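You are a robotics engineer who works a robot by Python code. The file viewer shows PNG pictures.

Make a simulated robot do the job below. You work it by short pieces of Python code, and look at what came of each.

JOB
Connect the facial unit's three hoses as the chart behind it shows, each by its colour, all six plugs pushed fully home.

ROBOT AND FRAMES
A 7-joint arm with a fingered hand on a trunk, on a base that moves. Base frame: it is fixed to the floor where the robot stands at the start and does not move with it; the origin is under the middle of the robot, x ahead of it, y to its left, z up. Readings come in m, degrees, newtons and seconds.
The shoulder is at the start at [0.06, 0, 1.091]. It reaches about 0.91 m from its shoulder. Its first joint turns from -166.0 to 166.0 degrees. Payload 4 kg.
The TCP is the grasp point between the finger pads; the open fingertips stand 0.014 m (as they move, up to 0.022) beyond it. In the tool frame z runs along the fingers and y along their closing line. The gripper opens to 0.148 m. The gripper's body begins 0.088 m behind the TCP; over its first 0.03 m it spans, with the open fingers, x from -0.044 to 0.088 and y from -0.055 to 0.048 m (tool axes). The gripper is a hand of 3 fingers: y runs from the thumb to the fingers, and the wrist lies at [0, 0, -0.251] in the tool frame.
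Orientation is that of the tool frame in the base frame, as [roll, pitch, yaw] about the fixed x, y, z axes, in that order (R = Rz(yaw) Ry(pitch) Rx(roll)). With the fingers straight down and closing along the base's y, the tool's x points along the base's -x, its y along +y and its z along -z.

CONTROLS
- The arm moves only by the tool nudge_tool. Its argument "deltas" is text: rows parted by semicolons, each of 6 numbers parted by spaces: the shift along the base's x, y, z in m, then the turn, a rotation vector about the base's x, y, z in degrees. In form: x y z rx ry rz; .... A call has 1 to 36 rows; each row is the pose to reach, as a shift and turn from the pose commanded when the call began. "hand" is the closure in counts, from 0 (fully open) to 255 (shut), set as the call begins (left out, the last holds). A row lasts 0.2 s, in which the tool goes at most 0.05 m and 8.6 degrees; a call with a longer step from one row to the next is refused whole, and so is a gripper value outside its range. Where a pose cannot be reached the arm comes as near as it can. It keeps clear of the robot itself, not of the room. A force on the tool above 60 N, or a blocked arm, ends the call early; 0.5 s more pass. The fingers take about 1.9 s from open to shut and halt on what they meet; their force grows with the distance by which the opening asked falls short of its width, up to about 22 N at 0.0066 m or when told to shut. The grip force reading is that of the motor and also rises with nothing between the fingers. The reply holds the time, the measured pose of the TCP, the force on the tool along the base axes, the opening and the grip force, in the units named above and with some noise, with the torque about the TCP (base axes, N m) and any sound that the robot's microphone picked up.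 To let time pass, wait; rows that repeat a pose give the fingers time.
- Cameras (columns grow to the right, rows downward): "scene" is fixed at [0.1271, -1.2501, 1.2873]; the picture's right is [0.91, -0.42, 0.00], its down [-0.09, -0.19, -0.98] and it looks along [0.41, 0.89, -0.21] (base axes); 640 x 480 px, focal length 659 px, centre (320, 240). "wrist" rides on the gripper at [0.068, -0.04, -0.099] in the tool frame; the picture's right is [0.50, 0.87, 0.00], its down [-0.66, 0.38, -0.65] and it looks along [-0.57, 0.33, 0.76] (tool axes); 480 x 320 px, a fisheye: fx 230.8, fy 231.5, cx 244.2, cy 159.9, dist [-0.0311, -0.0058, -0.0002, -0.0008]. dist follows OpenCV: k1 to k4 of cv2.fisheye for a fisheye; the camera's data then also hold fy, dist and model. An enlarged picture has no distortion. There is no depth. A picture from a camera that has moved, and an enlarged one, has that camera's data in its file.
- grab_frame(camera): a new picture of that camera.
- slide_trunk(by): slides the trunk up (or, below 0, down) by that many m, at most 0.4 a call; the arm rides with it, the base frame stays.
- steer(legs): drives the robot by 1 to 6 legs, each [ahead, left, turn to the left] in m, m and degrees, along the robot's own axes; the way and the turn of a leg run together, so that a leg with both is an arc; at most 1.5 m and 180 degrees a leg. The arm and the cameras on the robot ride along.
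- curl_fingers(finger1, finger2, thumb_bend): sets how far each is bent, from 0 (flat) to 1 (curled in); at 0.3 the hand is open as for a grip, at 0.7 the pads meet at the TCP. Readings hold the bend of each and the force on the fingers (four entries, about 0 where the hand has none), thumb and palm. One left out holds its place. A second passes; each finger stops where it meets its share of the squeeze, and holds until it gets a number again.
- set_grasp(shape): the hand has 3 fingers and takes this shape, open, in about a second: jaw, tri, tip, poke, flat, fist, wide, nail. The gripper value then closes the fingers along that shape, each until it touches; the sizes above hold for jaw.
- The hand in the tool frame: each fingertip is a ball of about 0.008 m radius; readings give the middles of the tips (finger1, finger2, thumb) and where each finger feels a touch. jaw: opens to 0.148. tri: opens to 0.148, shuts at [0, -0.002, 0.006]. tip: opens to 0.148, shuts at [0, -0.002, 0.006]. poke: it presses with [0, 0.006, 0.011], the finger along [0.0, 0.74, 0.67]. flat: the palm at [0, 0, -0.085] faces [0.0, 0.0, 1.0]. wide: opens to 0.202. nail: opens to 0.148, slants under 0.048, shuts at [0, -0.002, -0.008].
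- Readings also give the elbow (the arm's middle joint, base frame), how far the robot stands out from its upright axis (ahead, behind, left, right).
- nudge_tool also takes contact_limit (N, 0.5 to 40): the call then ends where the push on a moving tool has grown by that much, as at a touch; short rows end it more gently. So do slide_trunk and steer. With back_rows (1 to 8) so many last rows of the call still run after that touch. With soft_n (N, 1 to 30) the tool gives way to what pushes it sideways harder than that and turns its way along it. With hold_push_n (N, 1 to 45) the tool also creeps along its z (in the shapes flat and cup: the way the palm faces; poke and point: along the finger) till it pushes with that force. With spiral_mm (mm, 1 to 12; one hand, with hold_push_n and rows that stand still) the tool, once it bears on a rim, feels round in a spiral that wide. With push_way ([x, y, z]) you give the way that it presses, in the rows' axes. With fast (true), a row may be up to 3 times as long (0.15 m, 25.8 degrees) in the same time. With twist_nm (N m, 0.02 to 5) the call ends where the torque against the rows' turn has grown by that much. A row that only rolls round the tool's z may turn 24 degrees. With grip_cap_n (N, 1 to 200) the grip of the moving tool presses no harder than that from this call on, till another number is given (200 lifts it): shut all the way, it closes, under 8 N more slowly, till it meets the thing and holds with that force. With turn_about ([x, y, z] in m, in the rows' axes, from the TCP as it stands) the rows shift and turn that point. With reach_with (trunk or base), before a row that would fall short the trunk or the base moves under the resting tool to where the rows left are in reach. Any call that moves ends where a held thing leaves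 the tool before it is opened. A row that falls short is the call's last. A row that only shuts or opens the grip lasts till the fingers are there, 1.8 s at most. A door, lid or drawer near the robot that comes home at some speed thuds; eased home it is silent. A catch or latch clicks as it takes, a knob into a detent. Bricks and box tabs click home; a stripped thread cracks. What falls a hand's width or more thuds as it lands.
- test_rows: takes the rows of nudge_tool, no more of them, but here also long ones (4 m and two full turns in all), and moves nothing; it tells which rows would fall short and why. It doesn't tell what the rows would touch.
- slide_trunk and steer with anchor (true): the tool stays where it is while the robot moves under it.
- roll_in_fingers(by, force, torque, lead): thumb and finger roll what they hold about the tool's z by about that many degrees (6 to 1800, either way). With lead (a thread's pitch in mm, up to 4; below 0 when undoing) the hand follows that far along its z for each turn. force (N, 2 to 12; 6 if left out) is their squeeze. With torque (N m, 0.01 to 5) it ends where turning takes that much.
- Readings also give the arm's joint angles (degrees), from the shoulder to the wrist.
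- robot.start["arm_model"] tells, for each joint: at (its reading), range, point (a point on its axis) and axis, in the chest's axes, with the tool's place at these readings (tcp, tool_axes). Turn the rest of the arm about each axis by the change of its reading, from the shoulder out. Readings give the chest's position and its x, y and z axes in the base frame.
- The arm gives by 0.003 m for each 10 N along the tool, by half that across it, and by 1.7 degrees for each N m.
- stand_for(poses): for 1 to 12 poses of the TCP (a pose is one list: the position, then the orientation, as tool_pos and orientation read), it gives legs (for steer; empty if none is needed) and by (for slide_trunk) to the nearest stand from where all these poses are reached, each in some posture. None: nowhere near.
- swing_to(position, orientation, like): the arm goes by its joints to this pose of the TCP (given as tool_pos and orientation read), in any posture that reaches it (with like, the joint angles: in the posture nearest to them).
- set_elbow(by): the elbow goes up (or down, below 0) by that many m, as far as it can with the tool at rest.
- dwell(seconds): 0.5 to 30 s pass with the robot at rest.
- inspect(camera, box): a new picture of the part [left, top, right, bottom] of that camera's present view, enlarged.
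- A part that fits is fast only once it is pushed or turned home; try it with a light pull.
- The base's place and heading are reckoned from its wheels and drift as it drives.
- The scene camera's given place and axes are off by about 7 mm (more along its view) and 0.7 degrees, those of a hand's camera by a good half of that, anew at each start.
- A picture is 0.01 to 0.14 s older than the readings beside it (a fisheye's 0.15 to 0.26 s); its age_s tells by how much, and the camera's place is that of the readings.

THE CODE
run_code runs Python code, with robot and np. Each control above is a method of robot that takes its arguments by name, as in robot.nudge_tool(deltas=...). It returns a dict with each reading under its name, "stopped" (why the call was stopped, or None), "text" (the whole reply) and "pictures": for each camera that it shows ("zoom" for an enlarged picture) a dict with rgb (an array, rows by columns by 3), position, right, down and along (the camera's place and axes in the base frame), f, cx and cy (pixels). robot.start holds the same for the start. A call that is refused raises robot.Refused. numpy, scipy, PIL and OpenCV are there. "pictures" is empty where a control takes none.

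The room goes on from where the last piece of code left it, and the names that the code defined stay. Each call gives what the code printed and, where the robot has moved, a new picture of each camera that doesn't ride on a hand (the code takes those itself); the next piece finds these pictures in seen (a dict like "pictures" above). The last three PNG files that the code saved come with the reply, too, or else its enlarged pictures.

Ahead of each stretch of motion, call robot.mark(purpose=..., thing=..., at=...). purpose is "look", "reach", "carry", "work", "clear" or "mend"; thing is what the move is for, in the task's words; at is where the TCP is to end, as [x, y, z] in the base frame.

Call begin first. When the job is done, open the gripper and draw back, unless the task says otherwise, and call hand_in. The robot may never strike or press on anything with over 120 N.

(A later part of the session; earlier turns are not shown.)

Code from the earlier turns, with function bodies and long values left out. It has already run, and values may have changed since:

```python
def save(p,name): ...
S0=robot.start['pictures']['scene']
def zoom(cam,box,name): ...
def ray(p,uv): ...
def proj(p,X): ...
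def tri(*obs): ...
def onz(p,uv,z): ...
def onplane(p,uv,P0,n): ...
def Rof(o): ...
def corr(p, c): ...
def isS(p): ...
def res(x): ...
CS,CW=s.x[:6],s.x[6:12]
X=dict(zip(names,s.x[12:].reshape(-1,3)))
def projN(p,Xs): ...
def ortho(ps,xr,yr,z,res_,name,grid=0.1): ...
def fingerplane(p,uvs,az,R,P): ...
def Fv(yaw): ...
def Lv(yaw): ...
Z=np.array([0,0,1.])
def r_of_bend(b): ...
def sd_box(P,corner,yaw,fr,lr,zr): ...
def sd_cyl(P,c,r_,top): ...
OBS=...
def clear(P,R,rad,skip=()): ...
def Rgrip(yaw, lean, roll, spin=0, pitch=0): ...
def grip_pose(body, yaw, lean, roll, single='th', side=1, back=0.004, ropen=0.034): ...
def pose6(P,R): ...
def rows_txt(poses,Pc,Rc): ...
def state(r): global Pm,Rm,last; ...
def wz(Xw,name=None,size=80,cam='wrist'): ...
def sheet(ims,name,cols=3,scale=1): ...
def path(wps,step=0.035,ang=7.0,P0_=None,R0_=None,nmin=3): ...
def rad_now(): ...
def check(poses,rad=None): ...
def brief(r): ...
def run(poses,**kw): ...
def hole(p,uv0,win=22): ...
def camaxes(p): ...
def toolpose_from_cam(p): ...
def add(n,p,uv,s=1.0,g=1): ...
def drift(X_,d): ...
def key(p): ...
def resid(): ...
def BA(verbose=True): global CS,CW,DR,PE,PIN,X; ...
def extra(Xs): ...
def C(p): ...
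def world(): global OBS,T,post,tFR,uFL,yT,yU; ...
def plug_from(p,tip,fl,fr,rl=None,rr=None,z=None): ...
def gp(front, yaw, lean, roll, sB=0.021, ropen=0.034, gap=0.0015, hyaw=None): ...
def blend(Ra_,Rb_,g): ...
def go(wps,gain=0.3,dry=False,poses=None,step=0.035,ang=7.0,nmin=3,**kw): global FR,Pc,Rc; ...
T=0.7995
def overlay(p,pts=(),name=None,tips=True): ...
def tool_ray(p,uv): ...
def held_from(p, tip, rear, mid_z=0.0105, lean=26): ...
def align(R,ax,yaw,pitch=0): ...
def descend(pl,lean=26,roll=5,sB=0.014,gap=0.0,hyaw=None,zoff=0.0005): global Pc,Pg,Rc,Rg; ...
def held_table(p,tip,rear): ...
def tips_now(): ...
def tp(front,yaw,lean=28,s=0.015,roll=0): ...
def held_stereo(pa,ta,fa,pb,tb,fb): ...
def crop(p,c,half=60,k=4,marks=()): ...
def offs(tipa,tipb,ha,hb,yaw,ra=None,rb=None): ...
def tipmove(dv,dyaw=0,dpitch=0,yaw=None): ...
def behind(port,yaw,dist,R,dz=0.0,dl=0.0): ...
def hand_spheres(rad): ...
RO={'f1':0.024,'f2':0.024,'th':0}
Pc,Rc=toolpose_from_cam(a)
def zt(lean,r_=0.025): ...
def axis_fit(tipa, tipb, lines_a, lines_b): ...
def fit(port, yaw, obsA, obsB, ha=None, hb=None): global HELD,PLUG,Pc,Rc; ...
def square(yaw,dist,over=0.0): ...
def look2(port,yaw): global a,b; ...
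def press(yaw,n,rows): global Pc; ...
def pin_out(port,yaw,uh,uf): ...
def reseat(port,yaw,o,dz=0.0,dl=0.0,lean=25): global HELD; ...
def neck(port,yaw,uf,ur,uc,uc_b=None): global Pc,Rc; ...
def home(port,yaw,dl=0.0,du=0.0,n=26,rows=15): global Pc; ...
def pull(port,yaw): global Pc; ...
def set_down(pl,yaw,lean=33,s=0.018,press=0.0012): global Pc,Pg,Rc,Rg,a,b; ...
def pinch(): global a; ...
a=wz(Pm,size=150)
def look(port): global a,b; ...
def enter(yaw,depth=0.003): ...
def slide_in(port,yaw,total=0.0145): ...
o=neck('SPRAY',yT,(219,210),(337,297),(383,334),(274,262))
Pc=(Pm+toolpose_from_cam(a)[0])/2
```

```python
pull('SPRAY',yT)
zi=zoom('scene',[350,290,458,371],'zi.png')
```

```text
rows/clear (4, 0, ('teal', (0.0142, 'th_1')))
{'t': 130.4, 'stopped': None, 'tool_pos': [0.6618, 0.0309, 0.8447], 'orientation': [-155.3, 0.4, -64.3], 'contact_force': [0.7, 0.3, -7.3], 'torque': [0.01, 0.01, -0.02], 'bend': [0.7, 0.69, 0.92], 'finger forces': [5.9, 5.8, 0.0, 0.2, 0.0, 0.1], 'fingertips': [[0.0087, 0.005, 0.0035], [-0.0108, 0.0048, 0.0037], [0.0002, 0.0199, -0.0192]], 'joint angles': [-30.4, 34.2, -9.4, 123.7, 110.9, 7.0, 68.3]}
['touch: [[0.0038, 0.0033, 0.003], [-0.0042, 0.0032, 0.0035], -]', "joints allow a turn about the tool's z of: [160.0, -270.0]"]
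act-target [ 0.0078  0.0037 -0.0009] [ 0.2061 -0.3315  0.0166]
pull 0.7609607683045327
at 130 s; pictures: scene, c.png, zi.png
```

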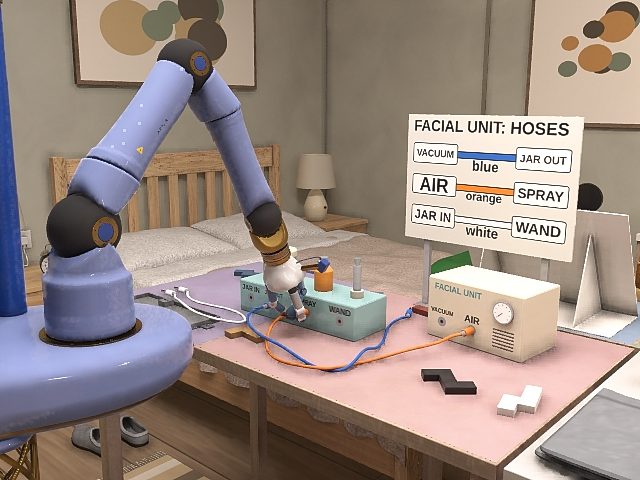

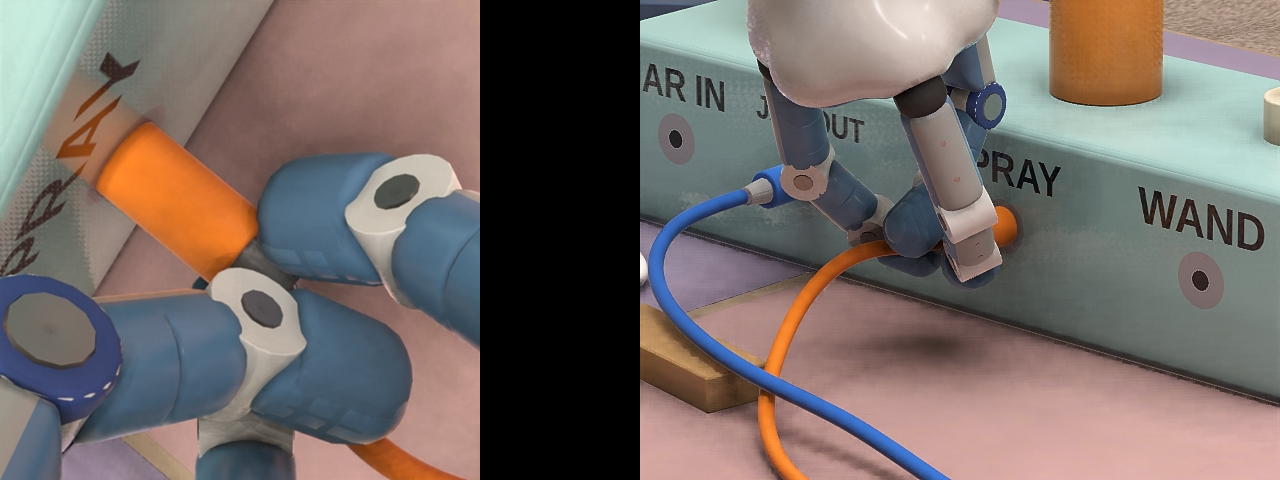

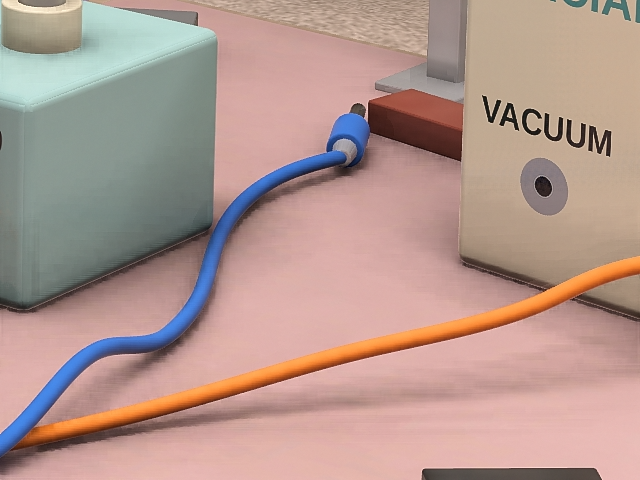

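```python
br_r=onz(C(zi),(346,149),T+0.008); br_t=onz(C(zi),(358,111),T+0.008); d=br_t-br_r; yB=np.degrees(np.arctan2(d[1],d[0])); br_f=br_r+Fv(yB)*0.026; print(br_r,br_t,np.linalg.norm(d),yB)
red=[onz(C(zi),uv,T) for uv in [(369,133),(461,160)]]; print(red)
e=red[0]-red[1]; yR=np.degrees(np.arctan2(e[1],e[0]))-90
OBS['red']=lambda P:sd_box(P,red[0],yR,(0,0.03),(-0.09,0),(0.7,T+0.015))
for lean in (20,28,35):
  for hy in (yB,yB-15,yB+10):
    for roll in (0,-5):
        Pg,Rg=tp(br_f-Fv(yB)*0.018+Fv(hy)*0.018,hy,lean=lean,s=0.018,roll=roll); Pg[2]=zt(lean); print(lean,round(hy),roll,clear(Pg,Rg,RO))
print(Pg)
```

```text
[0.9387 0.0171 0.8075] [0.9699 0.0579 0.8075] 0.05142949901369371 52.547927523813115
[array([0.972 , 0.0523, 0.7995]), array([0.987 , 0.0077, 0.7995])]
20 53 0 {'red': (0.018, 'f1_2'), 'unit': (0.0241, 'cam'), 'teal': (0.0443, 'palm')}
20 53 -5 {'unit': (0.0141, 'cam'), 'red': (0.0179, 'f1_2'), 'chart': (0.0419, 'cam')}
20 38 0 {'unit': (0.0135, 'cam'), 'red': (0.024, 'f1_tip'), 'teal': (0.0475, 'palm')}
20 38 -5 {'unit': (0.0021, 'cam'), 'red': (0.0241, 'f1_tip'), 'teal': (0.0502, 'palm')}
20 63 0 {'red': (0.0137, 'f1_2'), 'unit': (0.0334, 'cam'), 'chart': (0.0354, 'cam')}
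20 63 -5 {'red': (0.0132, 'f1_2'), 'unit': (0.0248, 'cam'), 'chart': (0.031, 'cam')}
28 53 0 {'unit': (0.0142, 'cam'), 'red': (0.0181, 'f1_tip'), 'teal': (0.0309, 'palm')}
28 53 -5 {'unit': (0.004, 'cam'), 'red': (0.0181, 'f1_2'), 'teal': (0.0352, 'palm')}
28 38 0 {'unit': (0.0079, 'cam'), 'red': (0.0238, 'f1_tip'), 'teal': (0.0332, 'palm')}
28 38 -5 {'unit': (-0.0038, 'cam'), 'red': (0.0239, 'f1_tip'), 'teal': (0.0358, 'palm')}
28 63 0 {'red': (0.0138, 'f1_2'), 'unit': (0.021, 'cam'), 'teal': (0.0319, 'palm')}
28 63 -5 {'unit': (0.0121, 'cam'), 'red': (0.0138, 'f1_2'), 'teal': (0.0383, 'palm')}
35 53 0 {'unit': (0.0052, 'cam'), 'red': (0.0179, 'f1_tip'), 'teal': (0.0192, 'palm')}
35 53 -5 {'unit': (-0.0047, 'cam'), 'red': (0.018, 'f1_tip'), 'teal': (0.0236, 'palm')}
35 38 0 {'unit': (0.0025, 'cam'), 'wand': (0.0181, 'wrist'), 'teal': (0.0207, 'palm')}
35 38 -5 {'unit': (-0.0087, 'cam'), 'teal': (0.0232, 'palm'), 'red': (0.0237, 'f1_tip')}
35 63 0 {'unit': (0.0098, 'wrist'), 'red': (0.0139, 'f1_2'), 'teal': (0.0227, 'palm')}
35 63 -5 {'unit': (0.0013, 'cam'), 'red': (0.0139, 'f1_2'), 'teal': (0.0294, 'palm')}
[0.9456 0.0254 0.8214]
at 130 s; pictures: none, as the robot has not moved
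```

```python
Pg,Rg=tp(br_f,yB,lean=30,s=0.018); Pg[2]=zt(30); Ph=Pg+Z*0.04-Fv(yB)*0.004
wp=[(Pc+Z*0.04-Fv(yT)*0.02,Rc),((0.70,-0.10,0.93),blend(Rc,Rg,0.3)),((0.80,-0.125,0.945),blend(Rc,Rg,0.6)),((0.885,-0.05,0.92),Rg),(Ph,Rg)]
pp=path(wp,P0_=Pc,R0_=Rc); print([list(clear(P,R,RO).items())[0] for P,R in pp])
print(robot.test_rows(deltas=rows_txt(pp+[(Pg-Z*0.002,Rg)],Pc,Rc))['text'])
```

```text
[('teal', (0.0307, 'th_1')), ('teal', (0.0489, 'f1_tip')), ('teal', (0.0538, 'f1_tip')), ('teal', (0.0602, 'f1_tip')), ('teal', (0.0638, 'f1_tip')), ('teal', (0.0646, 'f1_tip')), ('teal', (0.0591, 'f2_tip')), ('teal', (0.0524, 'f2_tip')), ('teal', (0.0611, 'f2_2')), ('teal', (0.066, 'f2_2')), ('teal', (0.0568, 'f2_2')), ('unit', (0.0264, 'f1_2')), ('unit', (0.005, 'f1_1')), ('unit', (-0.0001, 'f1_0')), ('unit', (0.0145, 'f1_0')), ('unit', (0.0218, 'palm')), ('unit', (0.0257, 'palm'))]
every row is in reach
fingertips at the last pose, as now bent (base frame): [[0.949, 0.019, 0.814], [0.934, 0.031, 0.814], [0.928, 0.006, 0.827]]
at 130 s; pictures: scene
```

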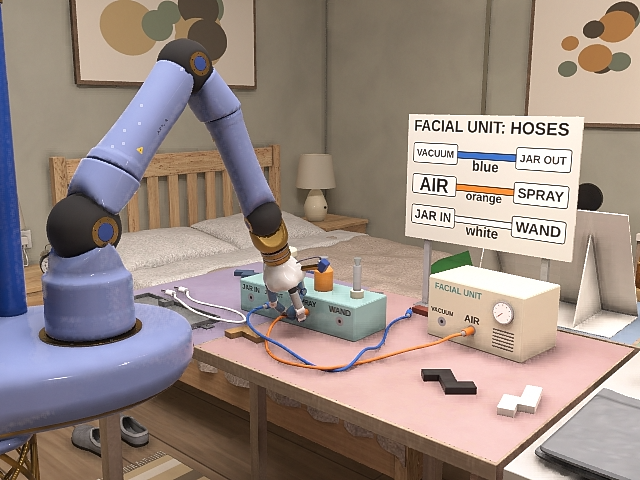

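```python
wp=[(Pc+Z*0.04-Fv(yT)*0.02,Rc),((0.70,-0.09,0.94),blend(Rc,Rg,0.3)),((0.80,-0.105,0.968),blend(Rc,Rg,0.6)),((0.875,-0.035,0.962),Rg),((0.925,0.014,0.915),Rg),(Ph,Rg)]
pp=path(wp,P0_=Pc,R0_=Rc); cl=[list(clear(P,R,RO).items())[0] for P,R in pp]; print(cl)
assert min(c[1][0] for c in cl)>0.015
robot.mark(purpose='clear',thing='orange hose plug in SPRAY',at=list(Pc+Z*0.04))
r=robot.curl_fingers(finger1=0.615,finger2=0.615); state(r); brief(r)
robot.mark(purpose='reach',thing='blue hose plug',at=list(Pg))
r=go(wp)
a=wz(br_f,size=150); b=wz(br_f,size=108,cam='scene'); sheet([overlay(a,[br_f,br_r,br_t]),overlay(b,[br_f,br_r,br_t])],'c.png',2)
save(FR,'f.png')
```

```text
[('teal', (0.0301, 'th_1')), ('teal', (0.0487, 'f1_tip')), ('teal', (0.0535, 'f1_tip')), ('teal', (0.0601, 'f1_tip')), ('teal', (0.0645, 'f1_tip')), ('teal', (0.0652, 'f1_tip')), ('teal', (0.0658, 'f2_tip')), ('teal', (0.064, 'f2_tip')), ('wand', (0.0658, 'f2_tip')), ('wand', (0.0602, 'f2_2')), ('wand', (0.0428, 'f2_2')), ('wand', (0.0256, 'f2_1')), ('wand', (0.0208, 'f2_1')), ('wand', (0.0325, 'f2_0')), ('unit', (0.0301, 'f1_1')), ('unit', (0.032, 'f1_0')), ('unit', (0.029, 'palm')), ('unit', (0.0257, 'palm'))]
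{'t': 131.6, 'stopped': None, 'tool_pos': [0.6604, 0.0319, 0.8463], 'orientation': [-155.2, 0.4, -64.3], 'contact_force': [-0.5, 0.4, -0.3], 'torque': [0.0, -0.01, 0.02], 'bend': [0.61, 0.61, 0.89], 'finger forces': [0.0, 0.0, 0.0, 0.0, 0.1, 0.0], 'fingertips': [[0.0215, 0.0113, 0.0062], [-0.021, 0.0119, 0.0054], [0.0002, 0.0199, -0.0192]], 'joint angles': [-30.2, 33.8, -9.2, 124.0, 110.7, 6.9, 68.4]}
['mean force: [0.09, 0.09, -1.92]']
rows/clear (18, 12, ('wand', (0.0207, 'f2_1')))
{'t': 135.7, 'stopped': None, 'tool_pos': [0.9388, 0.0228, 0.8618], 'orientation': [-150.1, 0.0, -37.3], 'contact_force': [0.6, -0.7, 0.7], 'torque': [-0.05, -0.02, -0.03], 'bend': [0.61, 0.61, 0.9], 'finger forces': [0.0, 0.0, 0.0, 0.0, 0.0, 0.0], 'fingertips': [[0.0215, 0.0113, 0.0062], [-0.021, 0.0119, 0.0054], [0.0002, 0.0204, -0.0203]], 'joint angles': [9.4, 84.2, 66.8, 36.8, 129.1, -55.4, -34.8]}
["joints allow a turn about the tool's z of: [210.0, -140.0]"]
act-target [-0.0039 -0.0011  0.0019] [-0.0118  0.0733  0.1359]
at 136 s; pictures: scene, c.png, f.png
```

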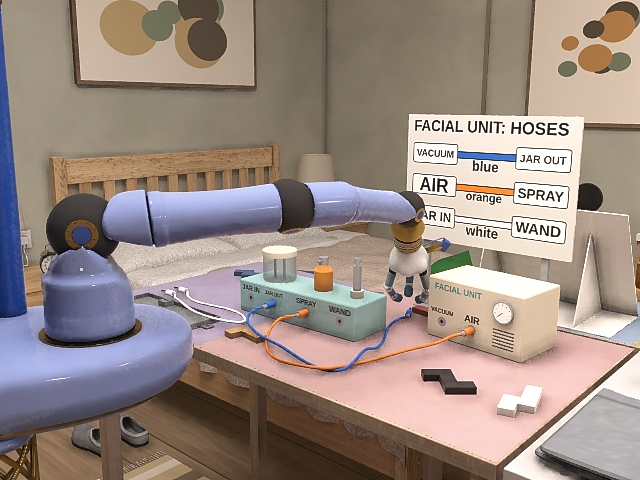

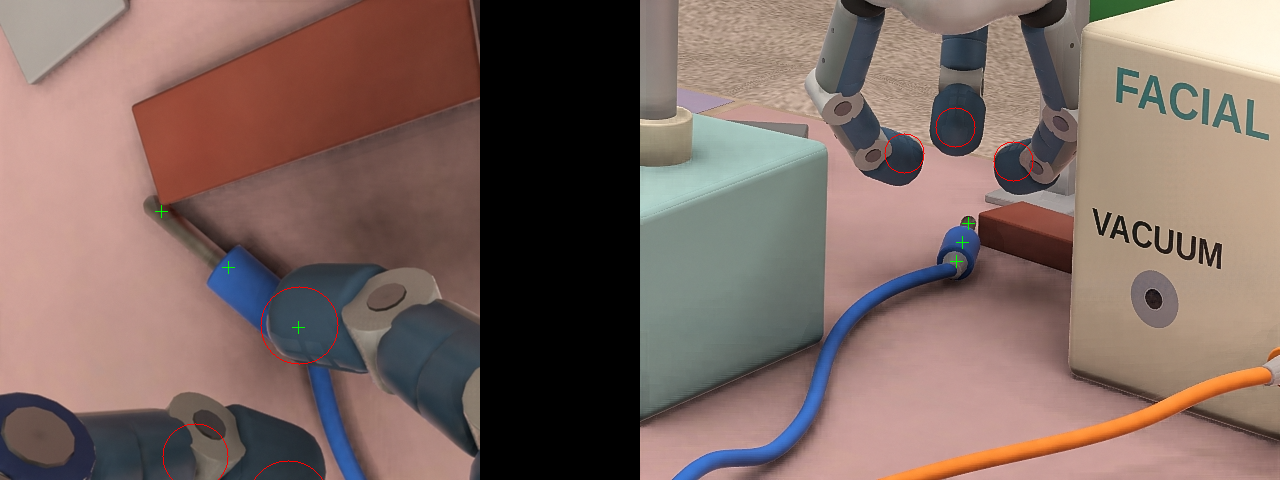

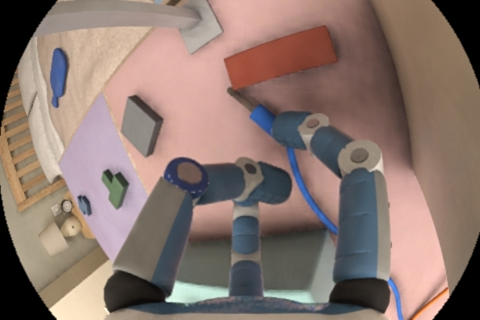

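```python
pl=plug_from(a,(147,198),(207,284),(240,244)); print(pl)
robot.mark(purpose='reach',thing='blue hose plug',at=[0.945,0.026,0.82])
set_down(pl,(pl['yaw']+yB)/2,lean=30,s=0.018,press=0.0005)
```

```text
{'front': array([0.9553, 0.0393, 0.8075]), 'tip': array([0.9737, 0.0625, 0.8075]), 'yaw': np.float64(51.67865289226922), 'w': np.float64(0.015833869743599557), 'pin': np.float64(0.029582223650534322)}
[0.9465 0.028  0.8203] {'unit': (0.0126, 'cam'), 'red': (0.017, 'f1_tip'), 'teal': (0.0285, 'palm')}
rows/clear (5, 4, ('unit', (0.0126, 'cam')))
{'t': 137.1, 'stopped': None, 'tool_pos': [0.9485, 0.0286, 0.8208], 'orientation': [-150.0, -0.3, -38.3], 'contact_force': [-0.8, 0.7, 0.5], 'torque': [-0.02, 0.03, 0.03], 'bend': [0.61, 0.61, 0.9], 'finger forces': [0.0, 0.5, 0.0, 0.0, 0.0, 0.0], 'fingertips': [[0.0215, 0.0113, 0.0062], [-0.021, 0.0119, 0.0054], [-0.0003, 0.0196, -0.0217]], 'joint angles': [4.2, 90.0, 67.1, 26.8, 128.8, -54.9, -38.6]}
['touch: [-, [-0.0182, 0.0152, 0.0151], -]', "joints allow a turn about the tool's z of: [210.0, -130.0]"]
act-target [0.0021 0.0004 0.0003] [-0.163  -0.2762 -0.3902]
at 137 s; pictures: scene, c.png
```

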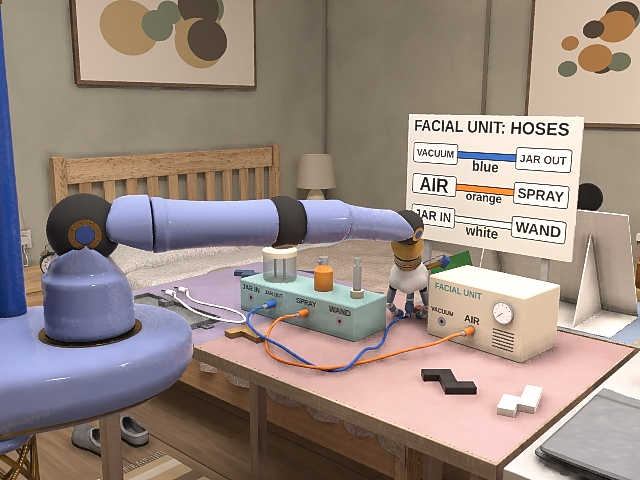

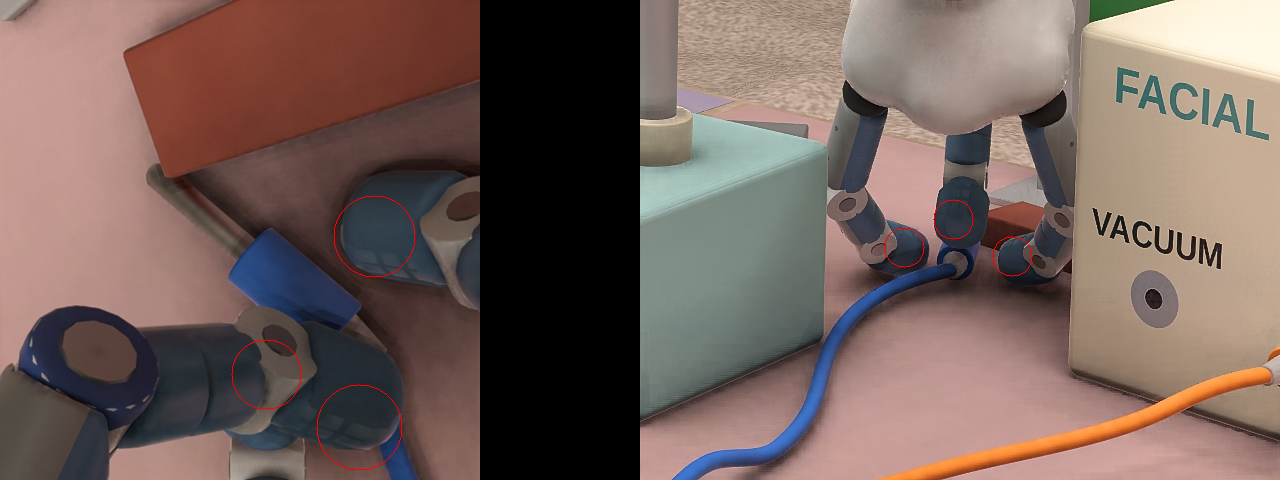

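```python
pinch()
```

```text
{'t': 138.4, 'stopped': None, 'tool_pos': [0.9486, 0.0287, 0.8209], 'orientation': [-150.0, -0.3, -38.3], 'contact_force': [-0.7, 0.9, 1.4], 'torque': [0.01, 0.02, -0.01], 'bend': [0.73, 0.63, 0.91], 'finger forces': [3.8, 3.8, 0.0, 0.1, 0.1, 0.0], 'fingertips': [[0.0047, 0.0016, 0.0012], [-0.0181, 0.0087, 0.0064], [-0.0003, 0.019, -0.0199]], 'joint angles': [4.1, 90.1, 67.2, 26.6, 128.8, -54.9, -38.6]}
['mean force: [-0.26, 0.38, 0.36]', 'touch: [[0.0005, 0.0028, 0.0104], [-0.0131, 0.008, 0.0088], -]']
{'t': 139.4, 'stopped': None, 'tool_pos': [0.9485, 0.0287, 0.8205], 'orientation': [-150.0, -0.3, -38.3], 'contact_force': [-0.2, -0.1, -0.2], 'torque': [0.02, 0.01, 0.0], 'bend': [0.77, 0.7, 0.9], 'finger forces': [0.0, 0.0, 0.0, 0.0, 0.1, 0.0], 'fingertips': [[-0.0036, -0.0044, -0.004], [-0.0084, 0.0074, 0.0033], [-0.0008, 0.0198, -0.0231]], 'joint angles': [4.1, 90.1, 67.1, 26.6, 128.8, -54.9, -38.6]}
['mean force: [-0.65, 0.21, 0.59]']
at 140 s; pictures: scene, a.png
```

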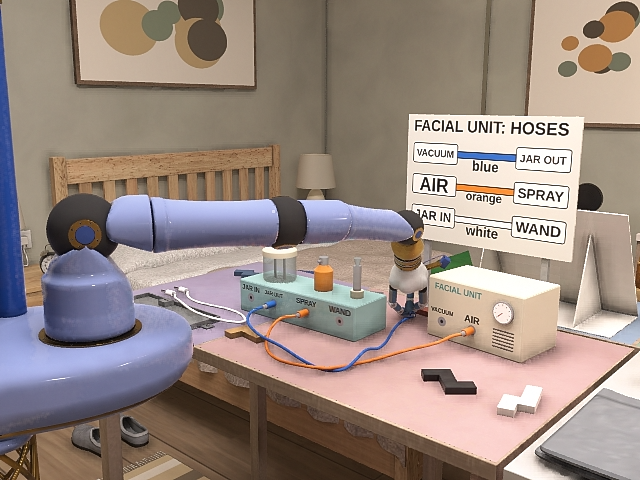

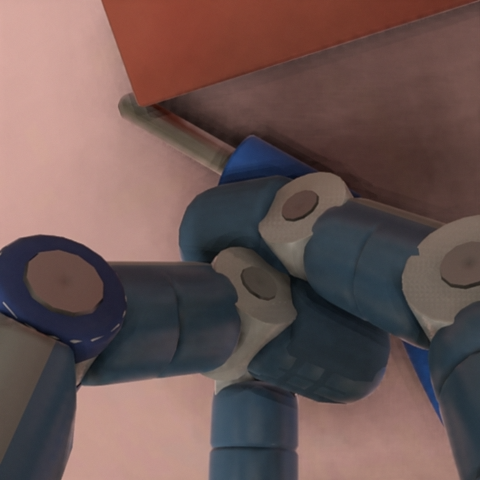

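```python
robot.mark(purpose='mend',thing='blue hose plug',at=list(Pc+Z*0.018))
r=go([(Pc+Z*0.018,Rc)],step=0.012,nmin=2)
r=robot.curl_fingers(finger1=0.615,finger2=0.615); state(r); brief(r)
a=wz(br_f,size=150); b=wz(br_f,size=108,cam='scene'); sheet([overlay(a),overlay(b)],'c.png',2)
```

```text
rows/clear (4, 0, ('unit', (0.0134, 'cam')))
{'t': 141.0, 'stopped': None, 'tool_pos': [0.948, 0.0287, 0.8386], 'orientation': [-150.0, -0.3, -38.3], 'contact_force': [0.5, -1.2, 0.4], 'torque': [0.01, 0.02, 0.02], 'bend': [0.77, 0.7, 0.93], 'finger forces': [0.0, 0.1, 0.0, 0.0, 0.0, 0.0], 'fingertips': [[-0.0018, -0.0036, -0.0027], [-0.0074, 0.0067, 0.0032], [0.0005, 0.021, -0.0218]], 'joint angles': [4.3, 88.5, 67.4, 27.0, 128.8, -56.2, -38.0]}
["joints allow a turn about the tool's z of: [210.0, -130.0]"]
act-target [0.0023 0.0004 0.0004] [-0.1439 -0.1426 -0.354 ]
{'t': 142.3, 'stopped': None, 'tool_pos': [0.948, 0.0287, 0.8385], 'orientation': [-150.0, -0.3, -38.3], 'contact_force': [-1.4, -0.2, -0.1], 'torque': [0.01, -0.02, 0.01], 'bend': [0.61, 0.61, 0.88], 'finger forces': [0.1, 0.0, 0.0, 0.0, 0.0, 0.0], 'fingertips': [[0.0203, 0.0112, 0.006], [-0.0216, 0.0117, 0.0059], [0.0, 0.0187, -0.0188]], 'joint angles': [4.3, 88.5, 67.4, 27.0, 128.8, -56.2, -38.0]}
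['mean force: [0.18, 0.03, 0.31]']
at 142 s; pictures: scene, c.png
```

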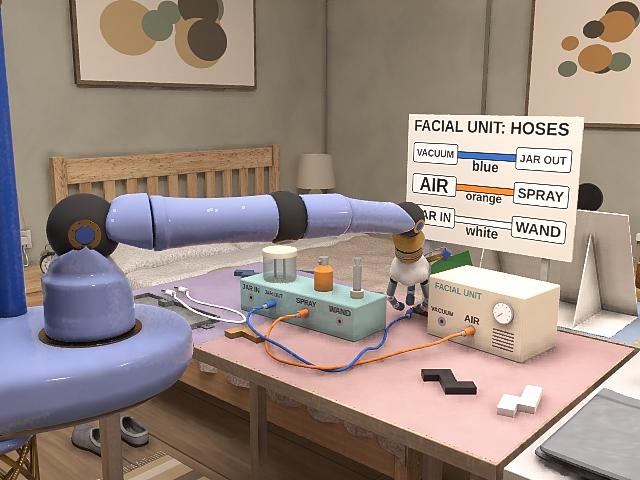

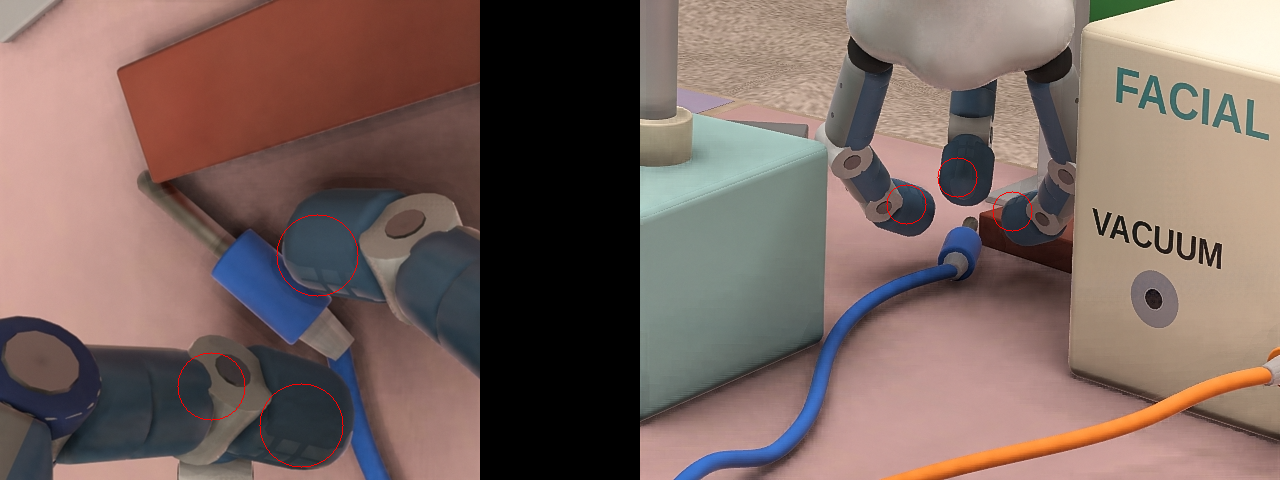

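```python
pl=plug_from(a,(141,174),(211,274),(248,228),(290,345),(331,298)); print(pl)
robot.mark(purpose='reach',thing='blue hose plug',at=[0.946,0.028,0.82])
set_down(pl,pl['yaw2'],lean=30,s=0.0185,press=0.001)
r=robot.curl_fingers(finger1=0.668,finger2=0.668); state(r); brief(r)
a=wz(Pm,size=150); save(a,'a.png')
```

```text
{'front': array([0.9553, 0.039 , 0.8075]), 'tip': array([0.9737, 0.0617, 0.8075]), 'yaw': np.float64(50.891414896288296), 'w': np.float64(0.016183643052699686), 'pin': np.float64(0.029256684088597305), 'rear': array([0.9391, 0.0188, 0.8075]), 'yaw2': np.float64(51.08004063214875), 'L': np.float64(0.025886864789001627)}
[0.9459 0.0275 0.8198] {'unit': (0.0118, 'cam'), 'red': (0.0181, 'f1_tip'), 'teal': (0.0276, 'palm')}
rows/clear (3, 2, ('unit', (0.0118, 'cam')))
{'t': 143.6, 'stopped': None, 'tool_pos': [0.9438, 0.0281, 0.8214], 'orientation': [-150.0, -0.1, -38.6], 'contact_force': [0.3, 0.7, 4.6], 'torque': [0.02, -0.01, 0.01], 'bend': [0.61, 0.61, 0.88], 'finger forces': [2.3, 2.2, 0.0, 0.0, 0.2, 0.0], 'fingertips': [[0.0203, 0.0112, 0.006], [-0.0216, 0.0117, 0.0059], [0.0, 0.0193, -0.0202]], 'joint angles': [5.7, 89.5, 66.9, 29.9, 128.2, -53.8, -36.8]}
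['touch: [[0.0185, 0.0149, 0.0151], [-0.018, 0.0148, 0.0156], -]', "joints allow a turn about the tool's z of: [210.0, -130.0]"]
act-target [-0.0009 -0.0004  0.0011] [ 0.012  -0.0772  0.3066]
{'t': 144.6, 'stopped': None, 'tool_pos': [0.9455, 0.0276, 0.8207], 'orientation': [-150.0, -0.1, -38.7], 'contact_force': [0.1, 0.0, 5.7], 'torque': [0.0, -0.01, 0.03], 'bend': [0.63, 0.63, 0.91], 'finger forces': [3.3, 3.4, 0.0, 0.0, 0.0, 0.0], 'fingertips': [[0.017, 0.0097, 0.0082], [-0.0169, 0.0095, 0.0078], [0.0, 0.019, -0.0171]], 'joint angles': [5.7, 89.4, 66.9, 29.9, 128.2, -53.9, -36.8]}
['mean force: [-0.16, -0.1, 5.36]', 'touch: [[0.014, 0.0125, 0.0168], [-0.0132, 0.012, 0.0169], -]']
at 145 s; pictures: scene, c.png, a.png
```

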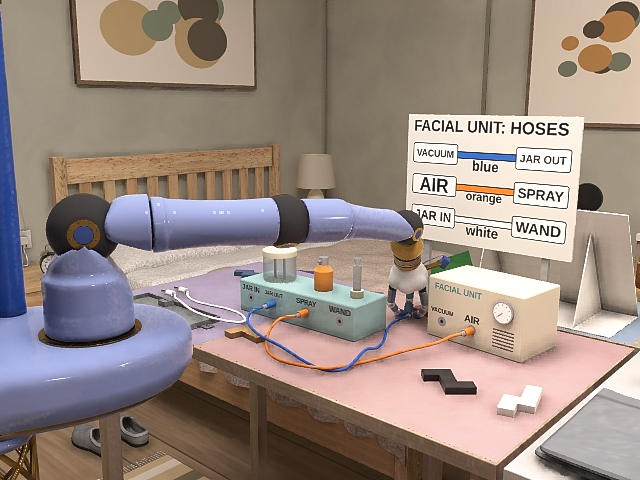

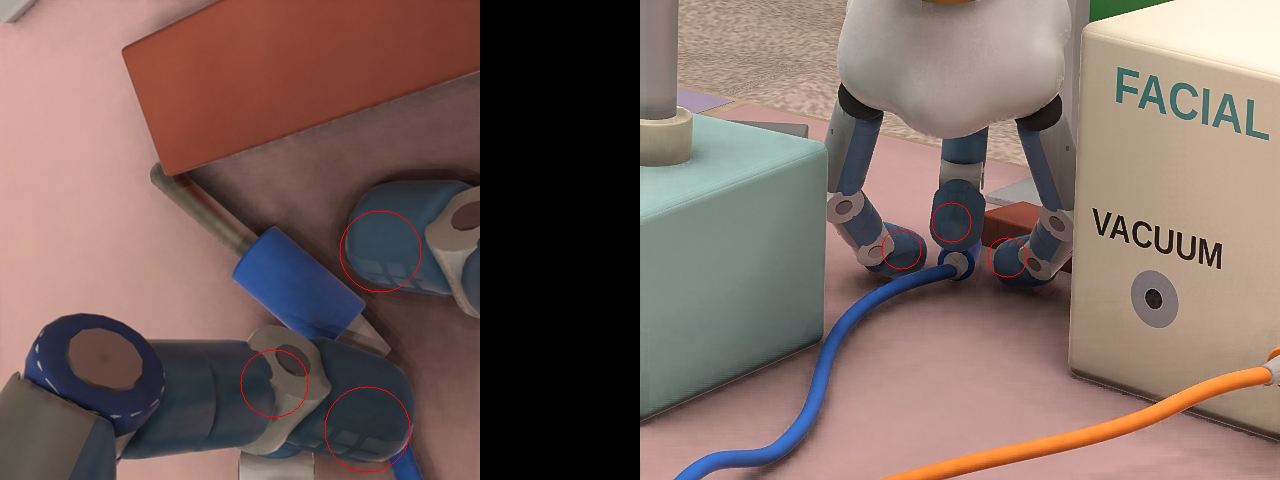

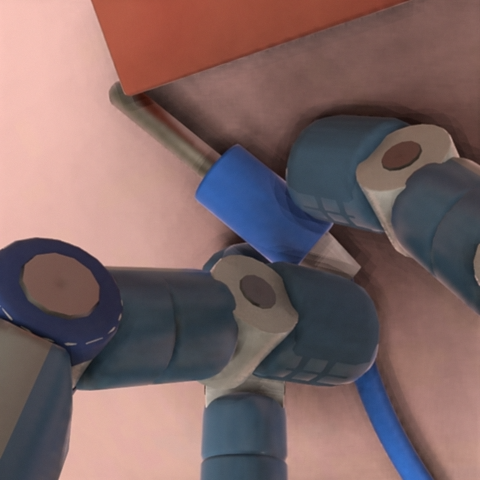

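```python
r=robot.curl_fingers(finger1=0.70,finger2=0.70); state(r); brief(r)
a=wz(Pm,size=150); save(a,'a.png')
```

```text
{'t': 145.7, 'stopped': None, 'tool_pos': [0.9441, 0.0281, 0.8208], 'orientation': [-150.0, -0.1, -38.6], 'contact_force': [-1.0, -0.2, 4.4], 'torque': [0.02, 0.02, 0.0], 'bend': [0.65, 0.65, 0.88], 'finger forces': [3.9, 4.8, 0.1, 0.0, 0.0, 0.1], 'fingertips': [[0.0137, 0.0066, 0.0089], [-0.0126, 0.0062, 0.009], [-0.0002, 0.019, -0.0188]], 'joint angles': [5.7, 89.5, 66.9, 29.9, 128.2, -53.8, -36.8]}
['mean force: [-0.6, -0.84, 4.23]', 'touch: [[0.0095, 0.0076, 0.013], [-0.0076, 0.0077, 0.0126], -]']
at 146 s; pictures: scene, a.png
```

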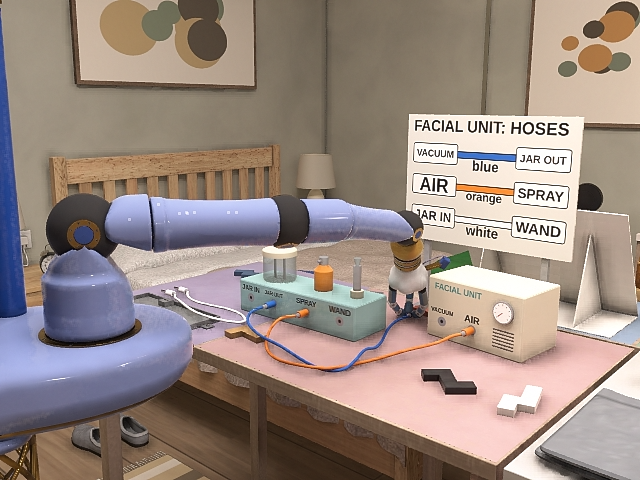

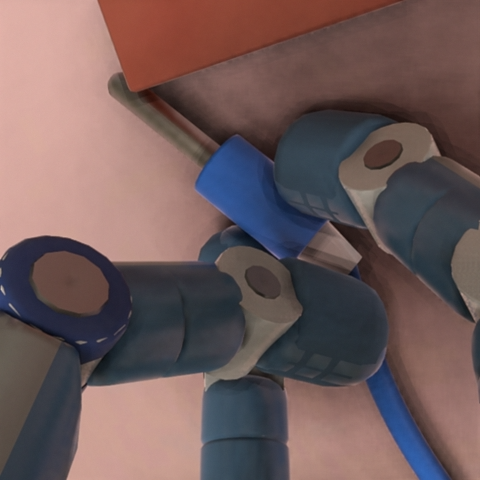

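```python
r=robot.curl_fingers(finger1=0.75,finger2=0.75); state(r); brief(r)
a=wz(Pm,size=150); save(a,'a.png')
```

```text
{'t': 146.7, 'stopped': None, 'tool_pos': [0.9448, 0.0279, 0.8195], 'orientation': [-150.1, 0.0, -38.7], 'contact_force': [0.5, -0.6, 0.1], 'torque': [0.0, 0.01, 0.06], 'bend': [0.67, 0.67, 0.89], 'finger forces': [6.8, 7.3, 0.0, 0.0, 0.1, 0.0], 'fingertips': [[0.0132, 0.0035, 0.007], [-0.0129, 0.0031, 0.0082], [-0.0002, 0.0202, -0.0222]], 'joint angles': [5.6, 89.7, 66.9, 29.7, 128.2, -53.8, -36.9]}
['mean force: [-0.45, -0.17, 1.04]', 'touch: [[0.0061, 0.004, 0.0083], [-0.0067, 0.004, 0.0097], -]']
at 147 s; pictures: scene, a.png
```

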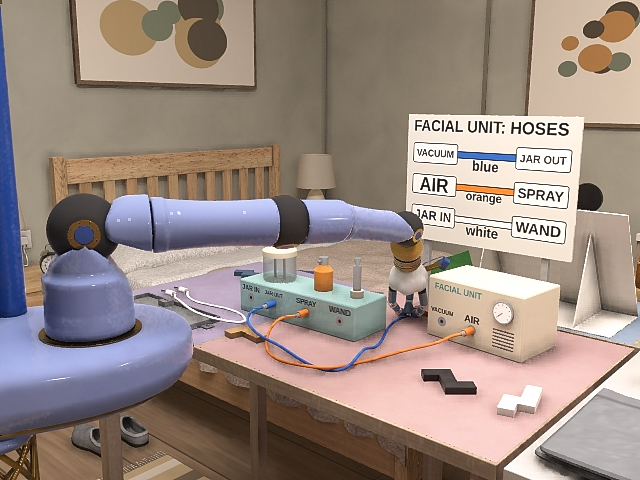

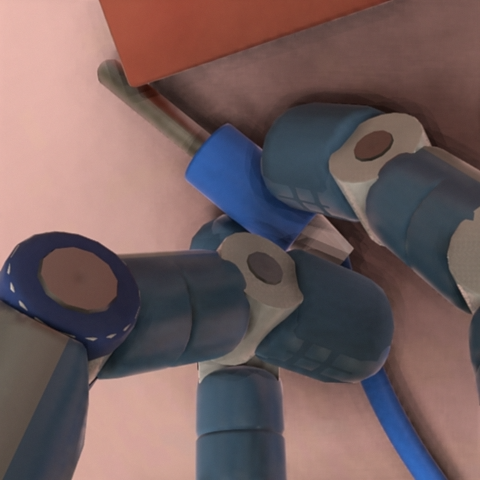

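```python
Pc=(Pm+toolpose_from_cam(a)[0])/2
HELD=held_table(a,(103,63),(303,232)); ax=Rc@HELD[1]; y0=np.degrees(np.arctan2(ax[1],ax[0])); print(y0)
Ri=align(Rc,HELD[1],yU); Pi=X['VAC']-Fv(yU)*0.018-Ri@HELD[0]; print(Pi)
def mk(x): return [(Pc+np.array([-0.008,-0.008,0.016]),Rc),((x[0],x[1],0.868),align(Rc,HELD[1],x[4])),((x[2],x[3],0.878),align(Rc,HELD[1],x[5])),((x[6],x[7],0.868),Ri),(Pi,Ri)]
def score(x):
    pp=path(mk(x),step=0.018,ang=5,P0_=Pc,R0_=Rc); rad=rad_now()
    return min(min(v[0] for v in clear(P,R,rad,skip=('red','jar','spray','chart','post')).values()) for P,R in pp[3:-1])
x=np.array([0.905,-0.015,0.862,-0.075,42,28,0.85,-0.135]); best=score(x); rng=np.random.default_rng(0); print(best)
for i in range(150):
    y=x+rng.normal(size=8)*np.array([.005]*4+[3,3,.004,.004]); y[4:6]=np.clip(y[4:6],[30,15],[52,40]); y[6]=max(y[6],0.84); s=score(y)
    if s>best+1e-4: x,best=y,s
print(x,best)
```

```text
tip [ 0.0005 -0.0364  0.0335] rear [0.0014 0.0116 0.0059] len 0.05534206303843511
52.05031279019062
[ 0.8651 -0.1506  0.8501]
-0.0064
[ 0.9271 -0.0066  0.8779 -0.0862 30.     31.6692  0.8511 -0.114 ] 0.0095
at 147 s; pictures: none, as the robot has not moved
```

```python
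def mk(x): return [(Pc+np.array([-0.006,-0.006,0.018]),Rc),((x[0],x[1],0.882),align(Rc,HELD[1],x[4])),((x[2],x[3],0.897),align(Rc,HELD[1],x[5])),((x[6],x[7],0.88),Ri),(Pi,Ri)]
x=np.array([0.92,-0.005,0.872,-0.07,38,31,0.848,-0.128]); best=score(x); print(best)
for i in range(200):
    y=x+rng.normal(size=8)*np.array([.004]*4+[3,3,.003,.004]); y[4:6]=np.clip(y[4:6],[34,20],[52,40]); y[6]=max(y[6],0.84); s=score(y)
    if s>best+1e-4: x,best=y,s
print(x,best)
assert best>0.012
robot.mark(purpose='carry',thing='blue hose plug',at=list(Pi))
r=go(mk(x),step=0.018,ang=5)
look('VAC'); sheet([a,b],'d.png',2)
```

```text
0.0113
[ 0.916  -0.0092  0.8911 -0.0605 34.     20.      0.84   -0.116 ] 0.0196
rows/clear (18, 0, ('red', (0.004, 'pin')))
{'t': 149.3, 'stopped': 'stopped in row 11: the held thing left the tool; the commanded pose is now the measured one', 'tool_pos': [0.8896, -0.0592, 0.8994], 'orientation': [-150.2, 0.3, -69.6], 'contact_force': [-0.8, -0.4, -0.4], 'torque': [-0.04, 0.02, 0.01], 'bend': [0.71, 0.71, 0.93], 'finger forces': [0.0, 0.0, 0.0, 0.1, 0.0, 0.1], 'fingertips': [[0.0065, 0.0041, 0.0044], [-0.0063, 0.0027, 0.0045], [-0.0006, 0.0186, -0.0207]], 'joint angles': [21.9, 59.9, 48.1, 78.5, 121.8, -33.5, 21.0]}
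["joints allow a turn about the tool's z of: [170.0, -200.0]", 'heard: thud', 'stopped in row 11: the held thing left the tool; the commanded pose is now the measured one']
act-target [0.025  0.0909 0.0501] [0.2375 0.1712 2.3671]
pred a [[195.0, 213.0], [291.0, 294.0], [388.0, 376.0]] hole [624. -39.] b [[344.0, 234.0], [301.0, 248.0], [243.0, 266.0]] hole [460. 429.]
at 149 s; pictures: scene, c.png, d.png
```

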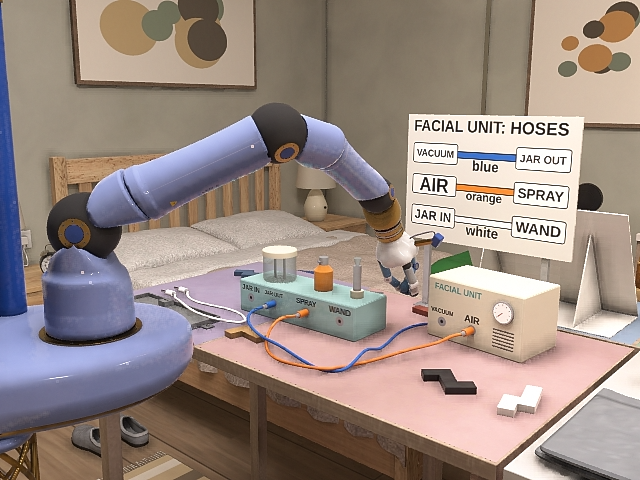

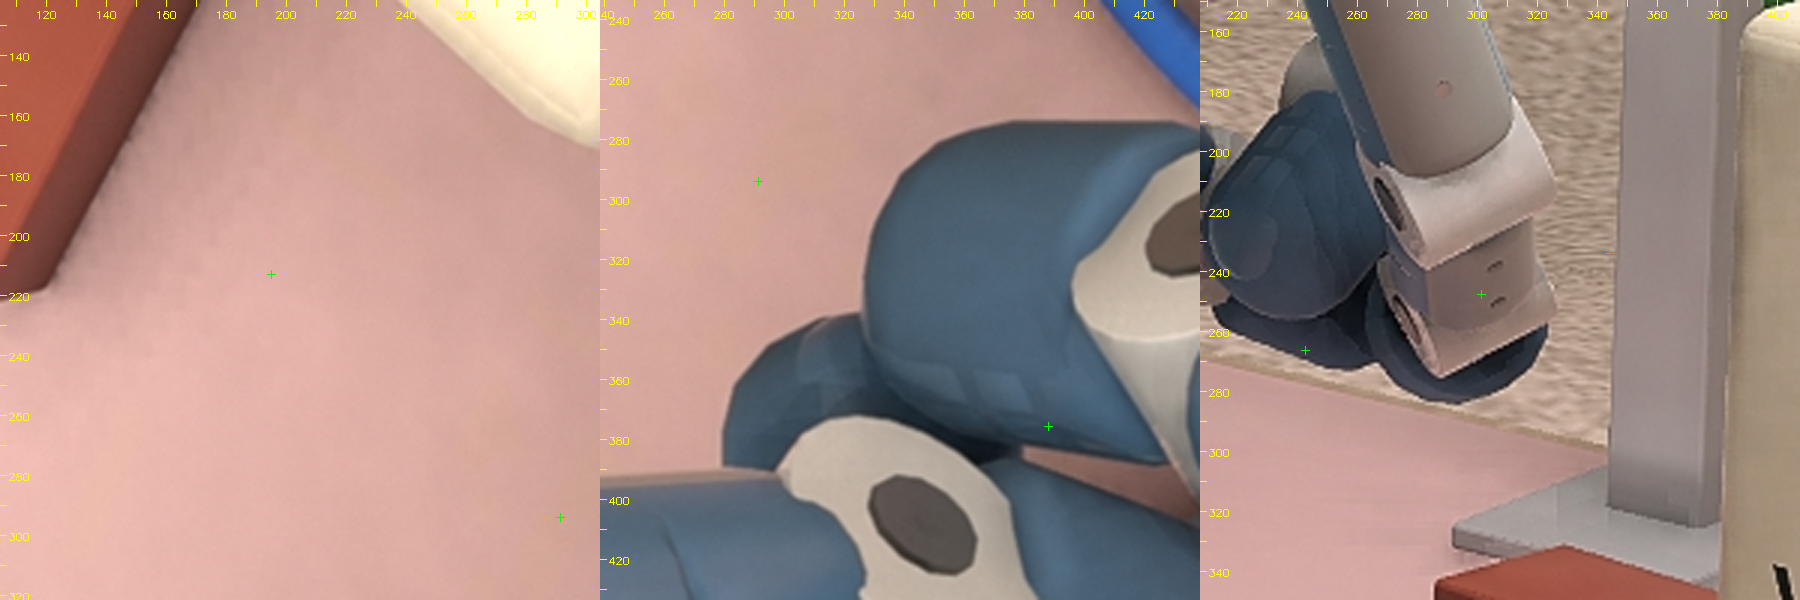

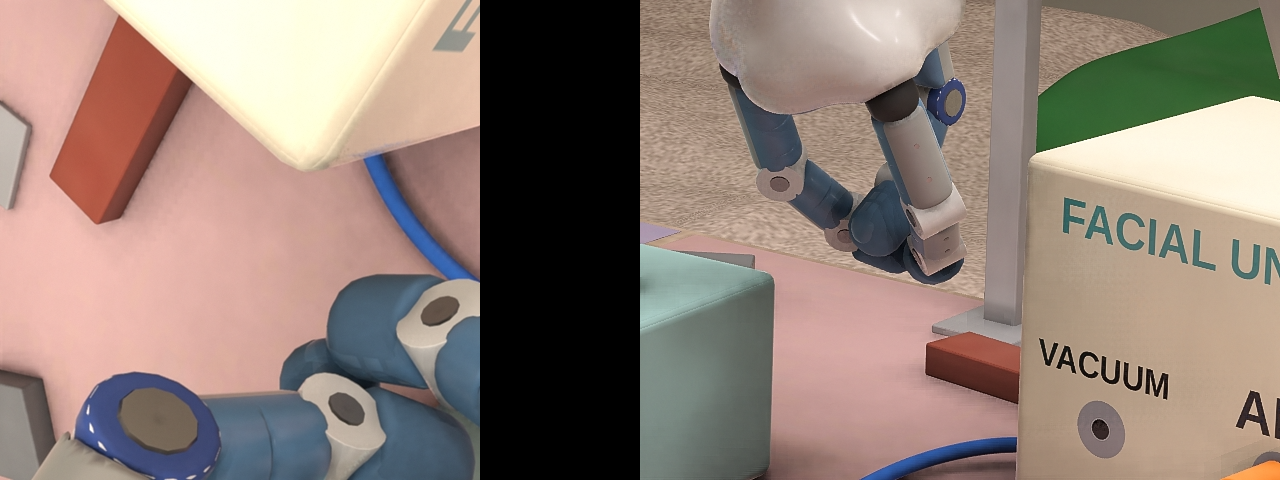

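```python
HELD=None
save(FR,'f.png')
w8=zoom('wrist',[180,20,420,220],'w8.png')
zg=zoom('scene',[300,295,490,405],'zg.png')
ortho([S0,zg],(0.55,1.05),(-0.35,0.15),T+0.004,0.0007,'o1.png',grid=0.05);
```

```text
at 149 s; pictures: w8.png, zg.png, o1.png
```

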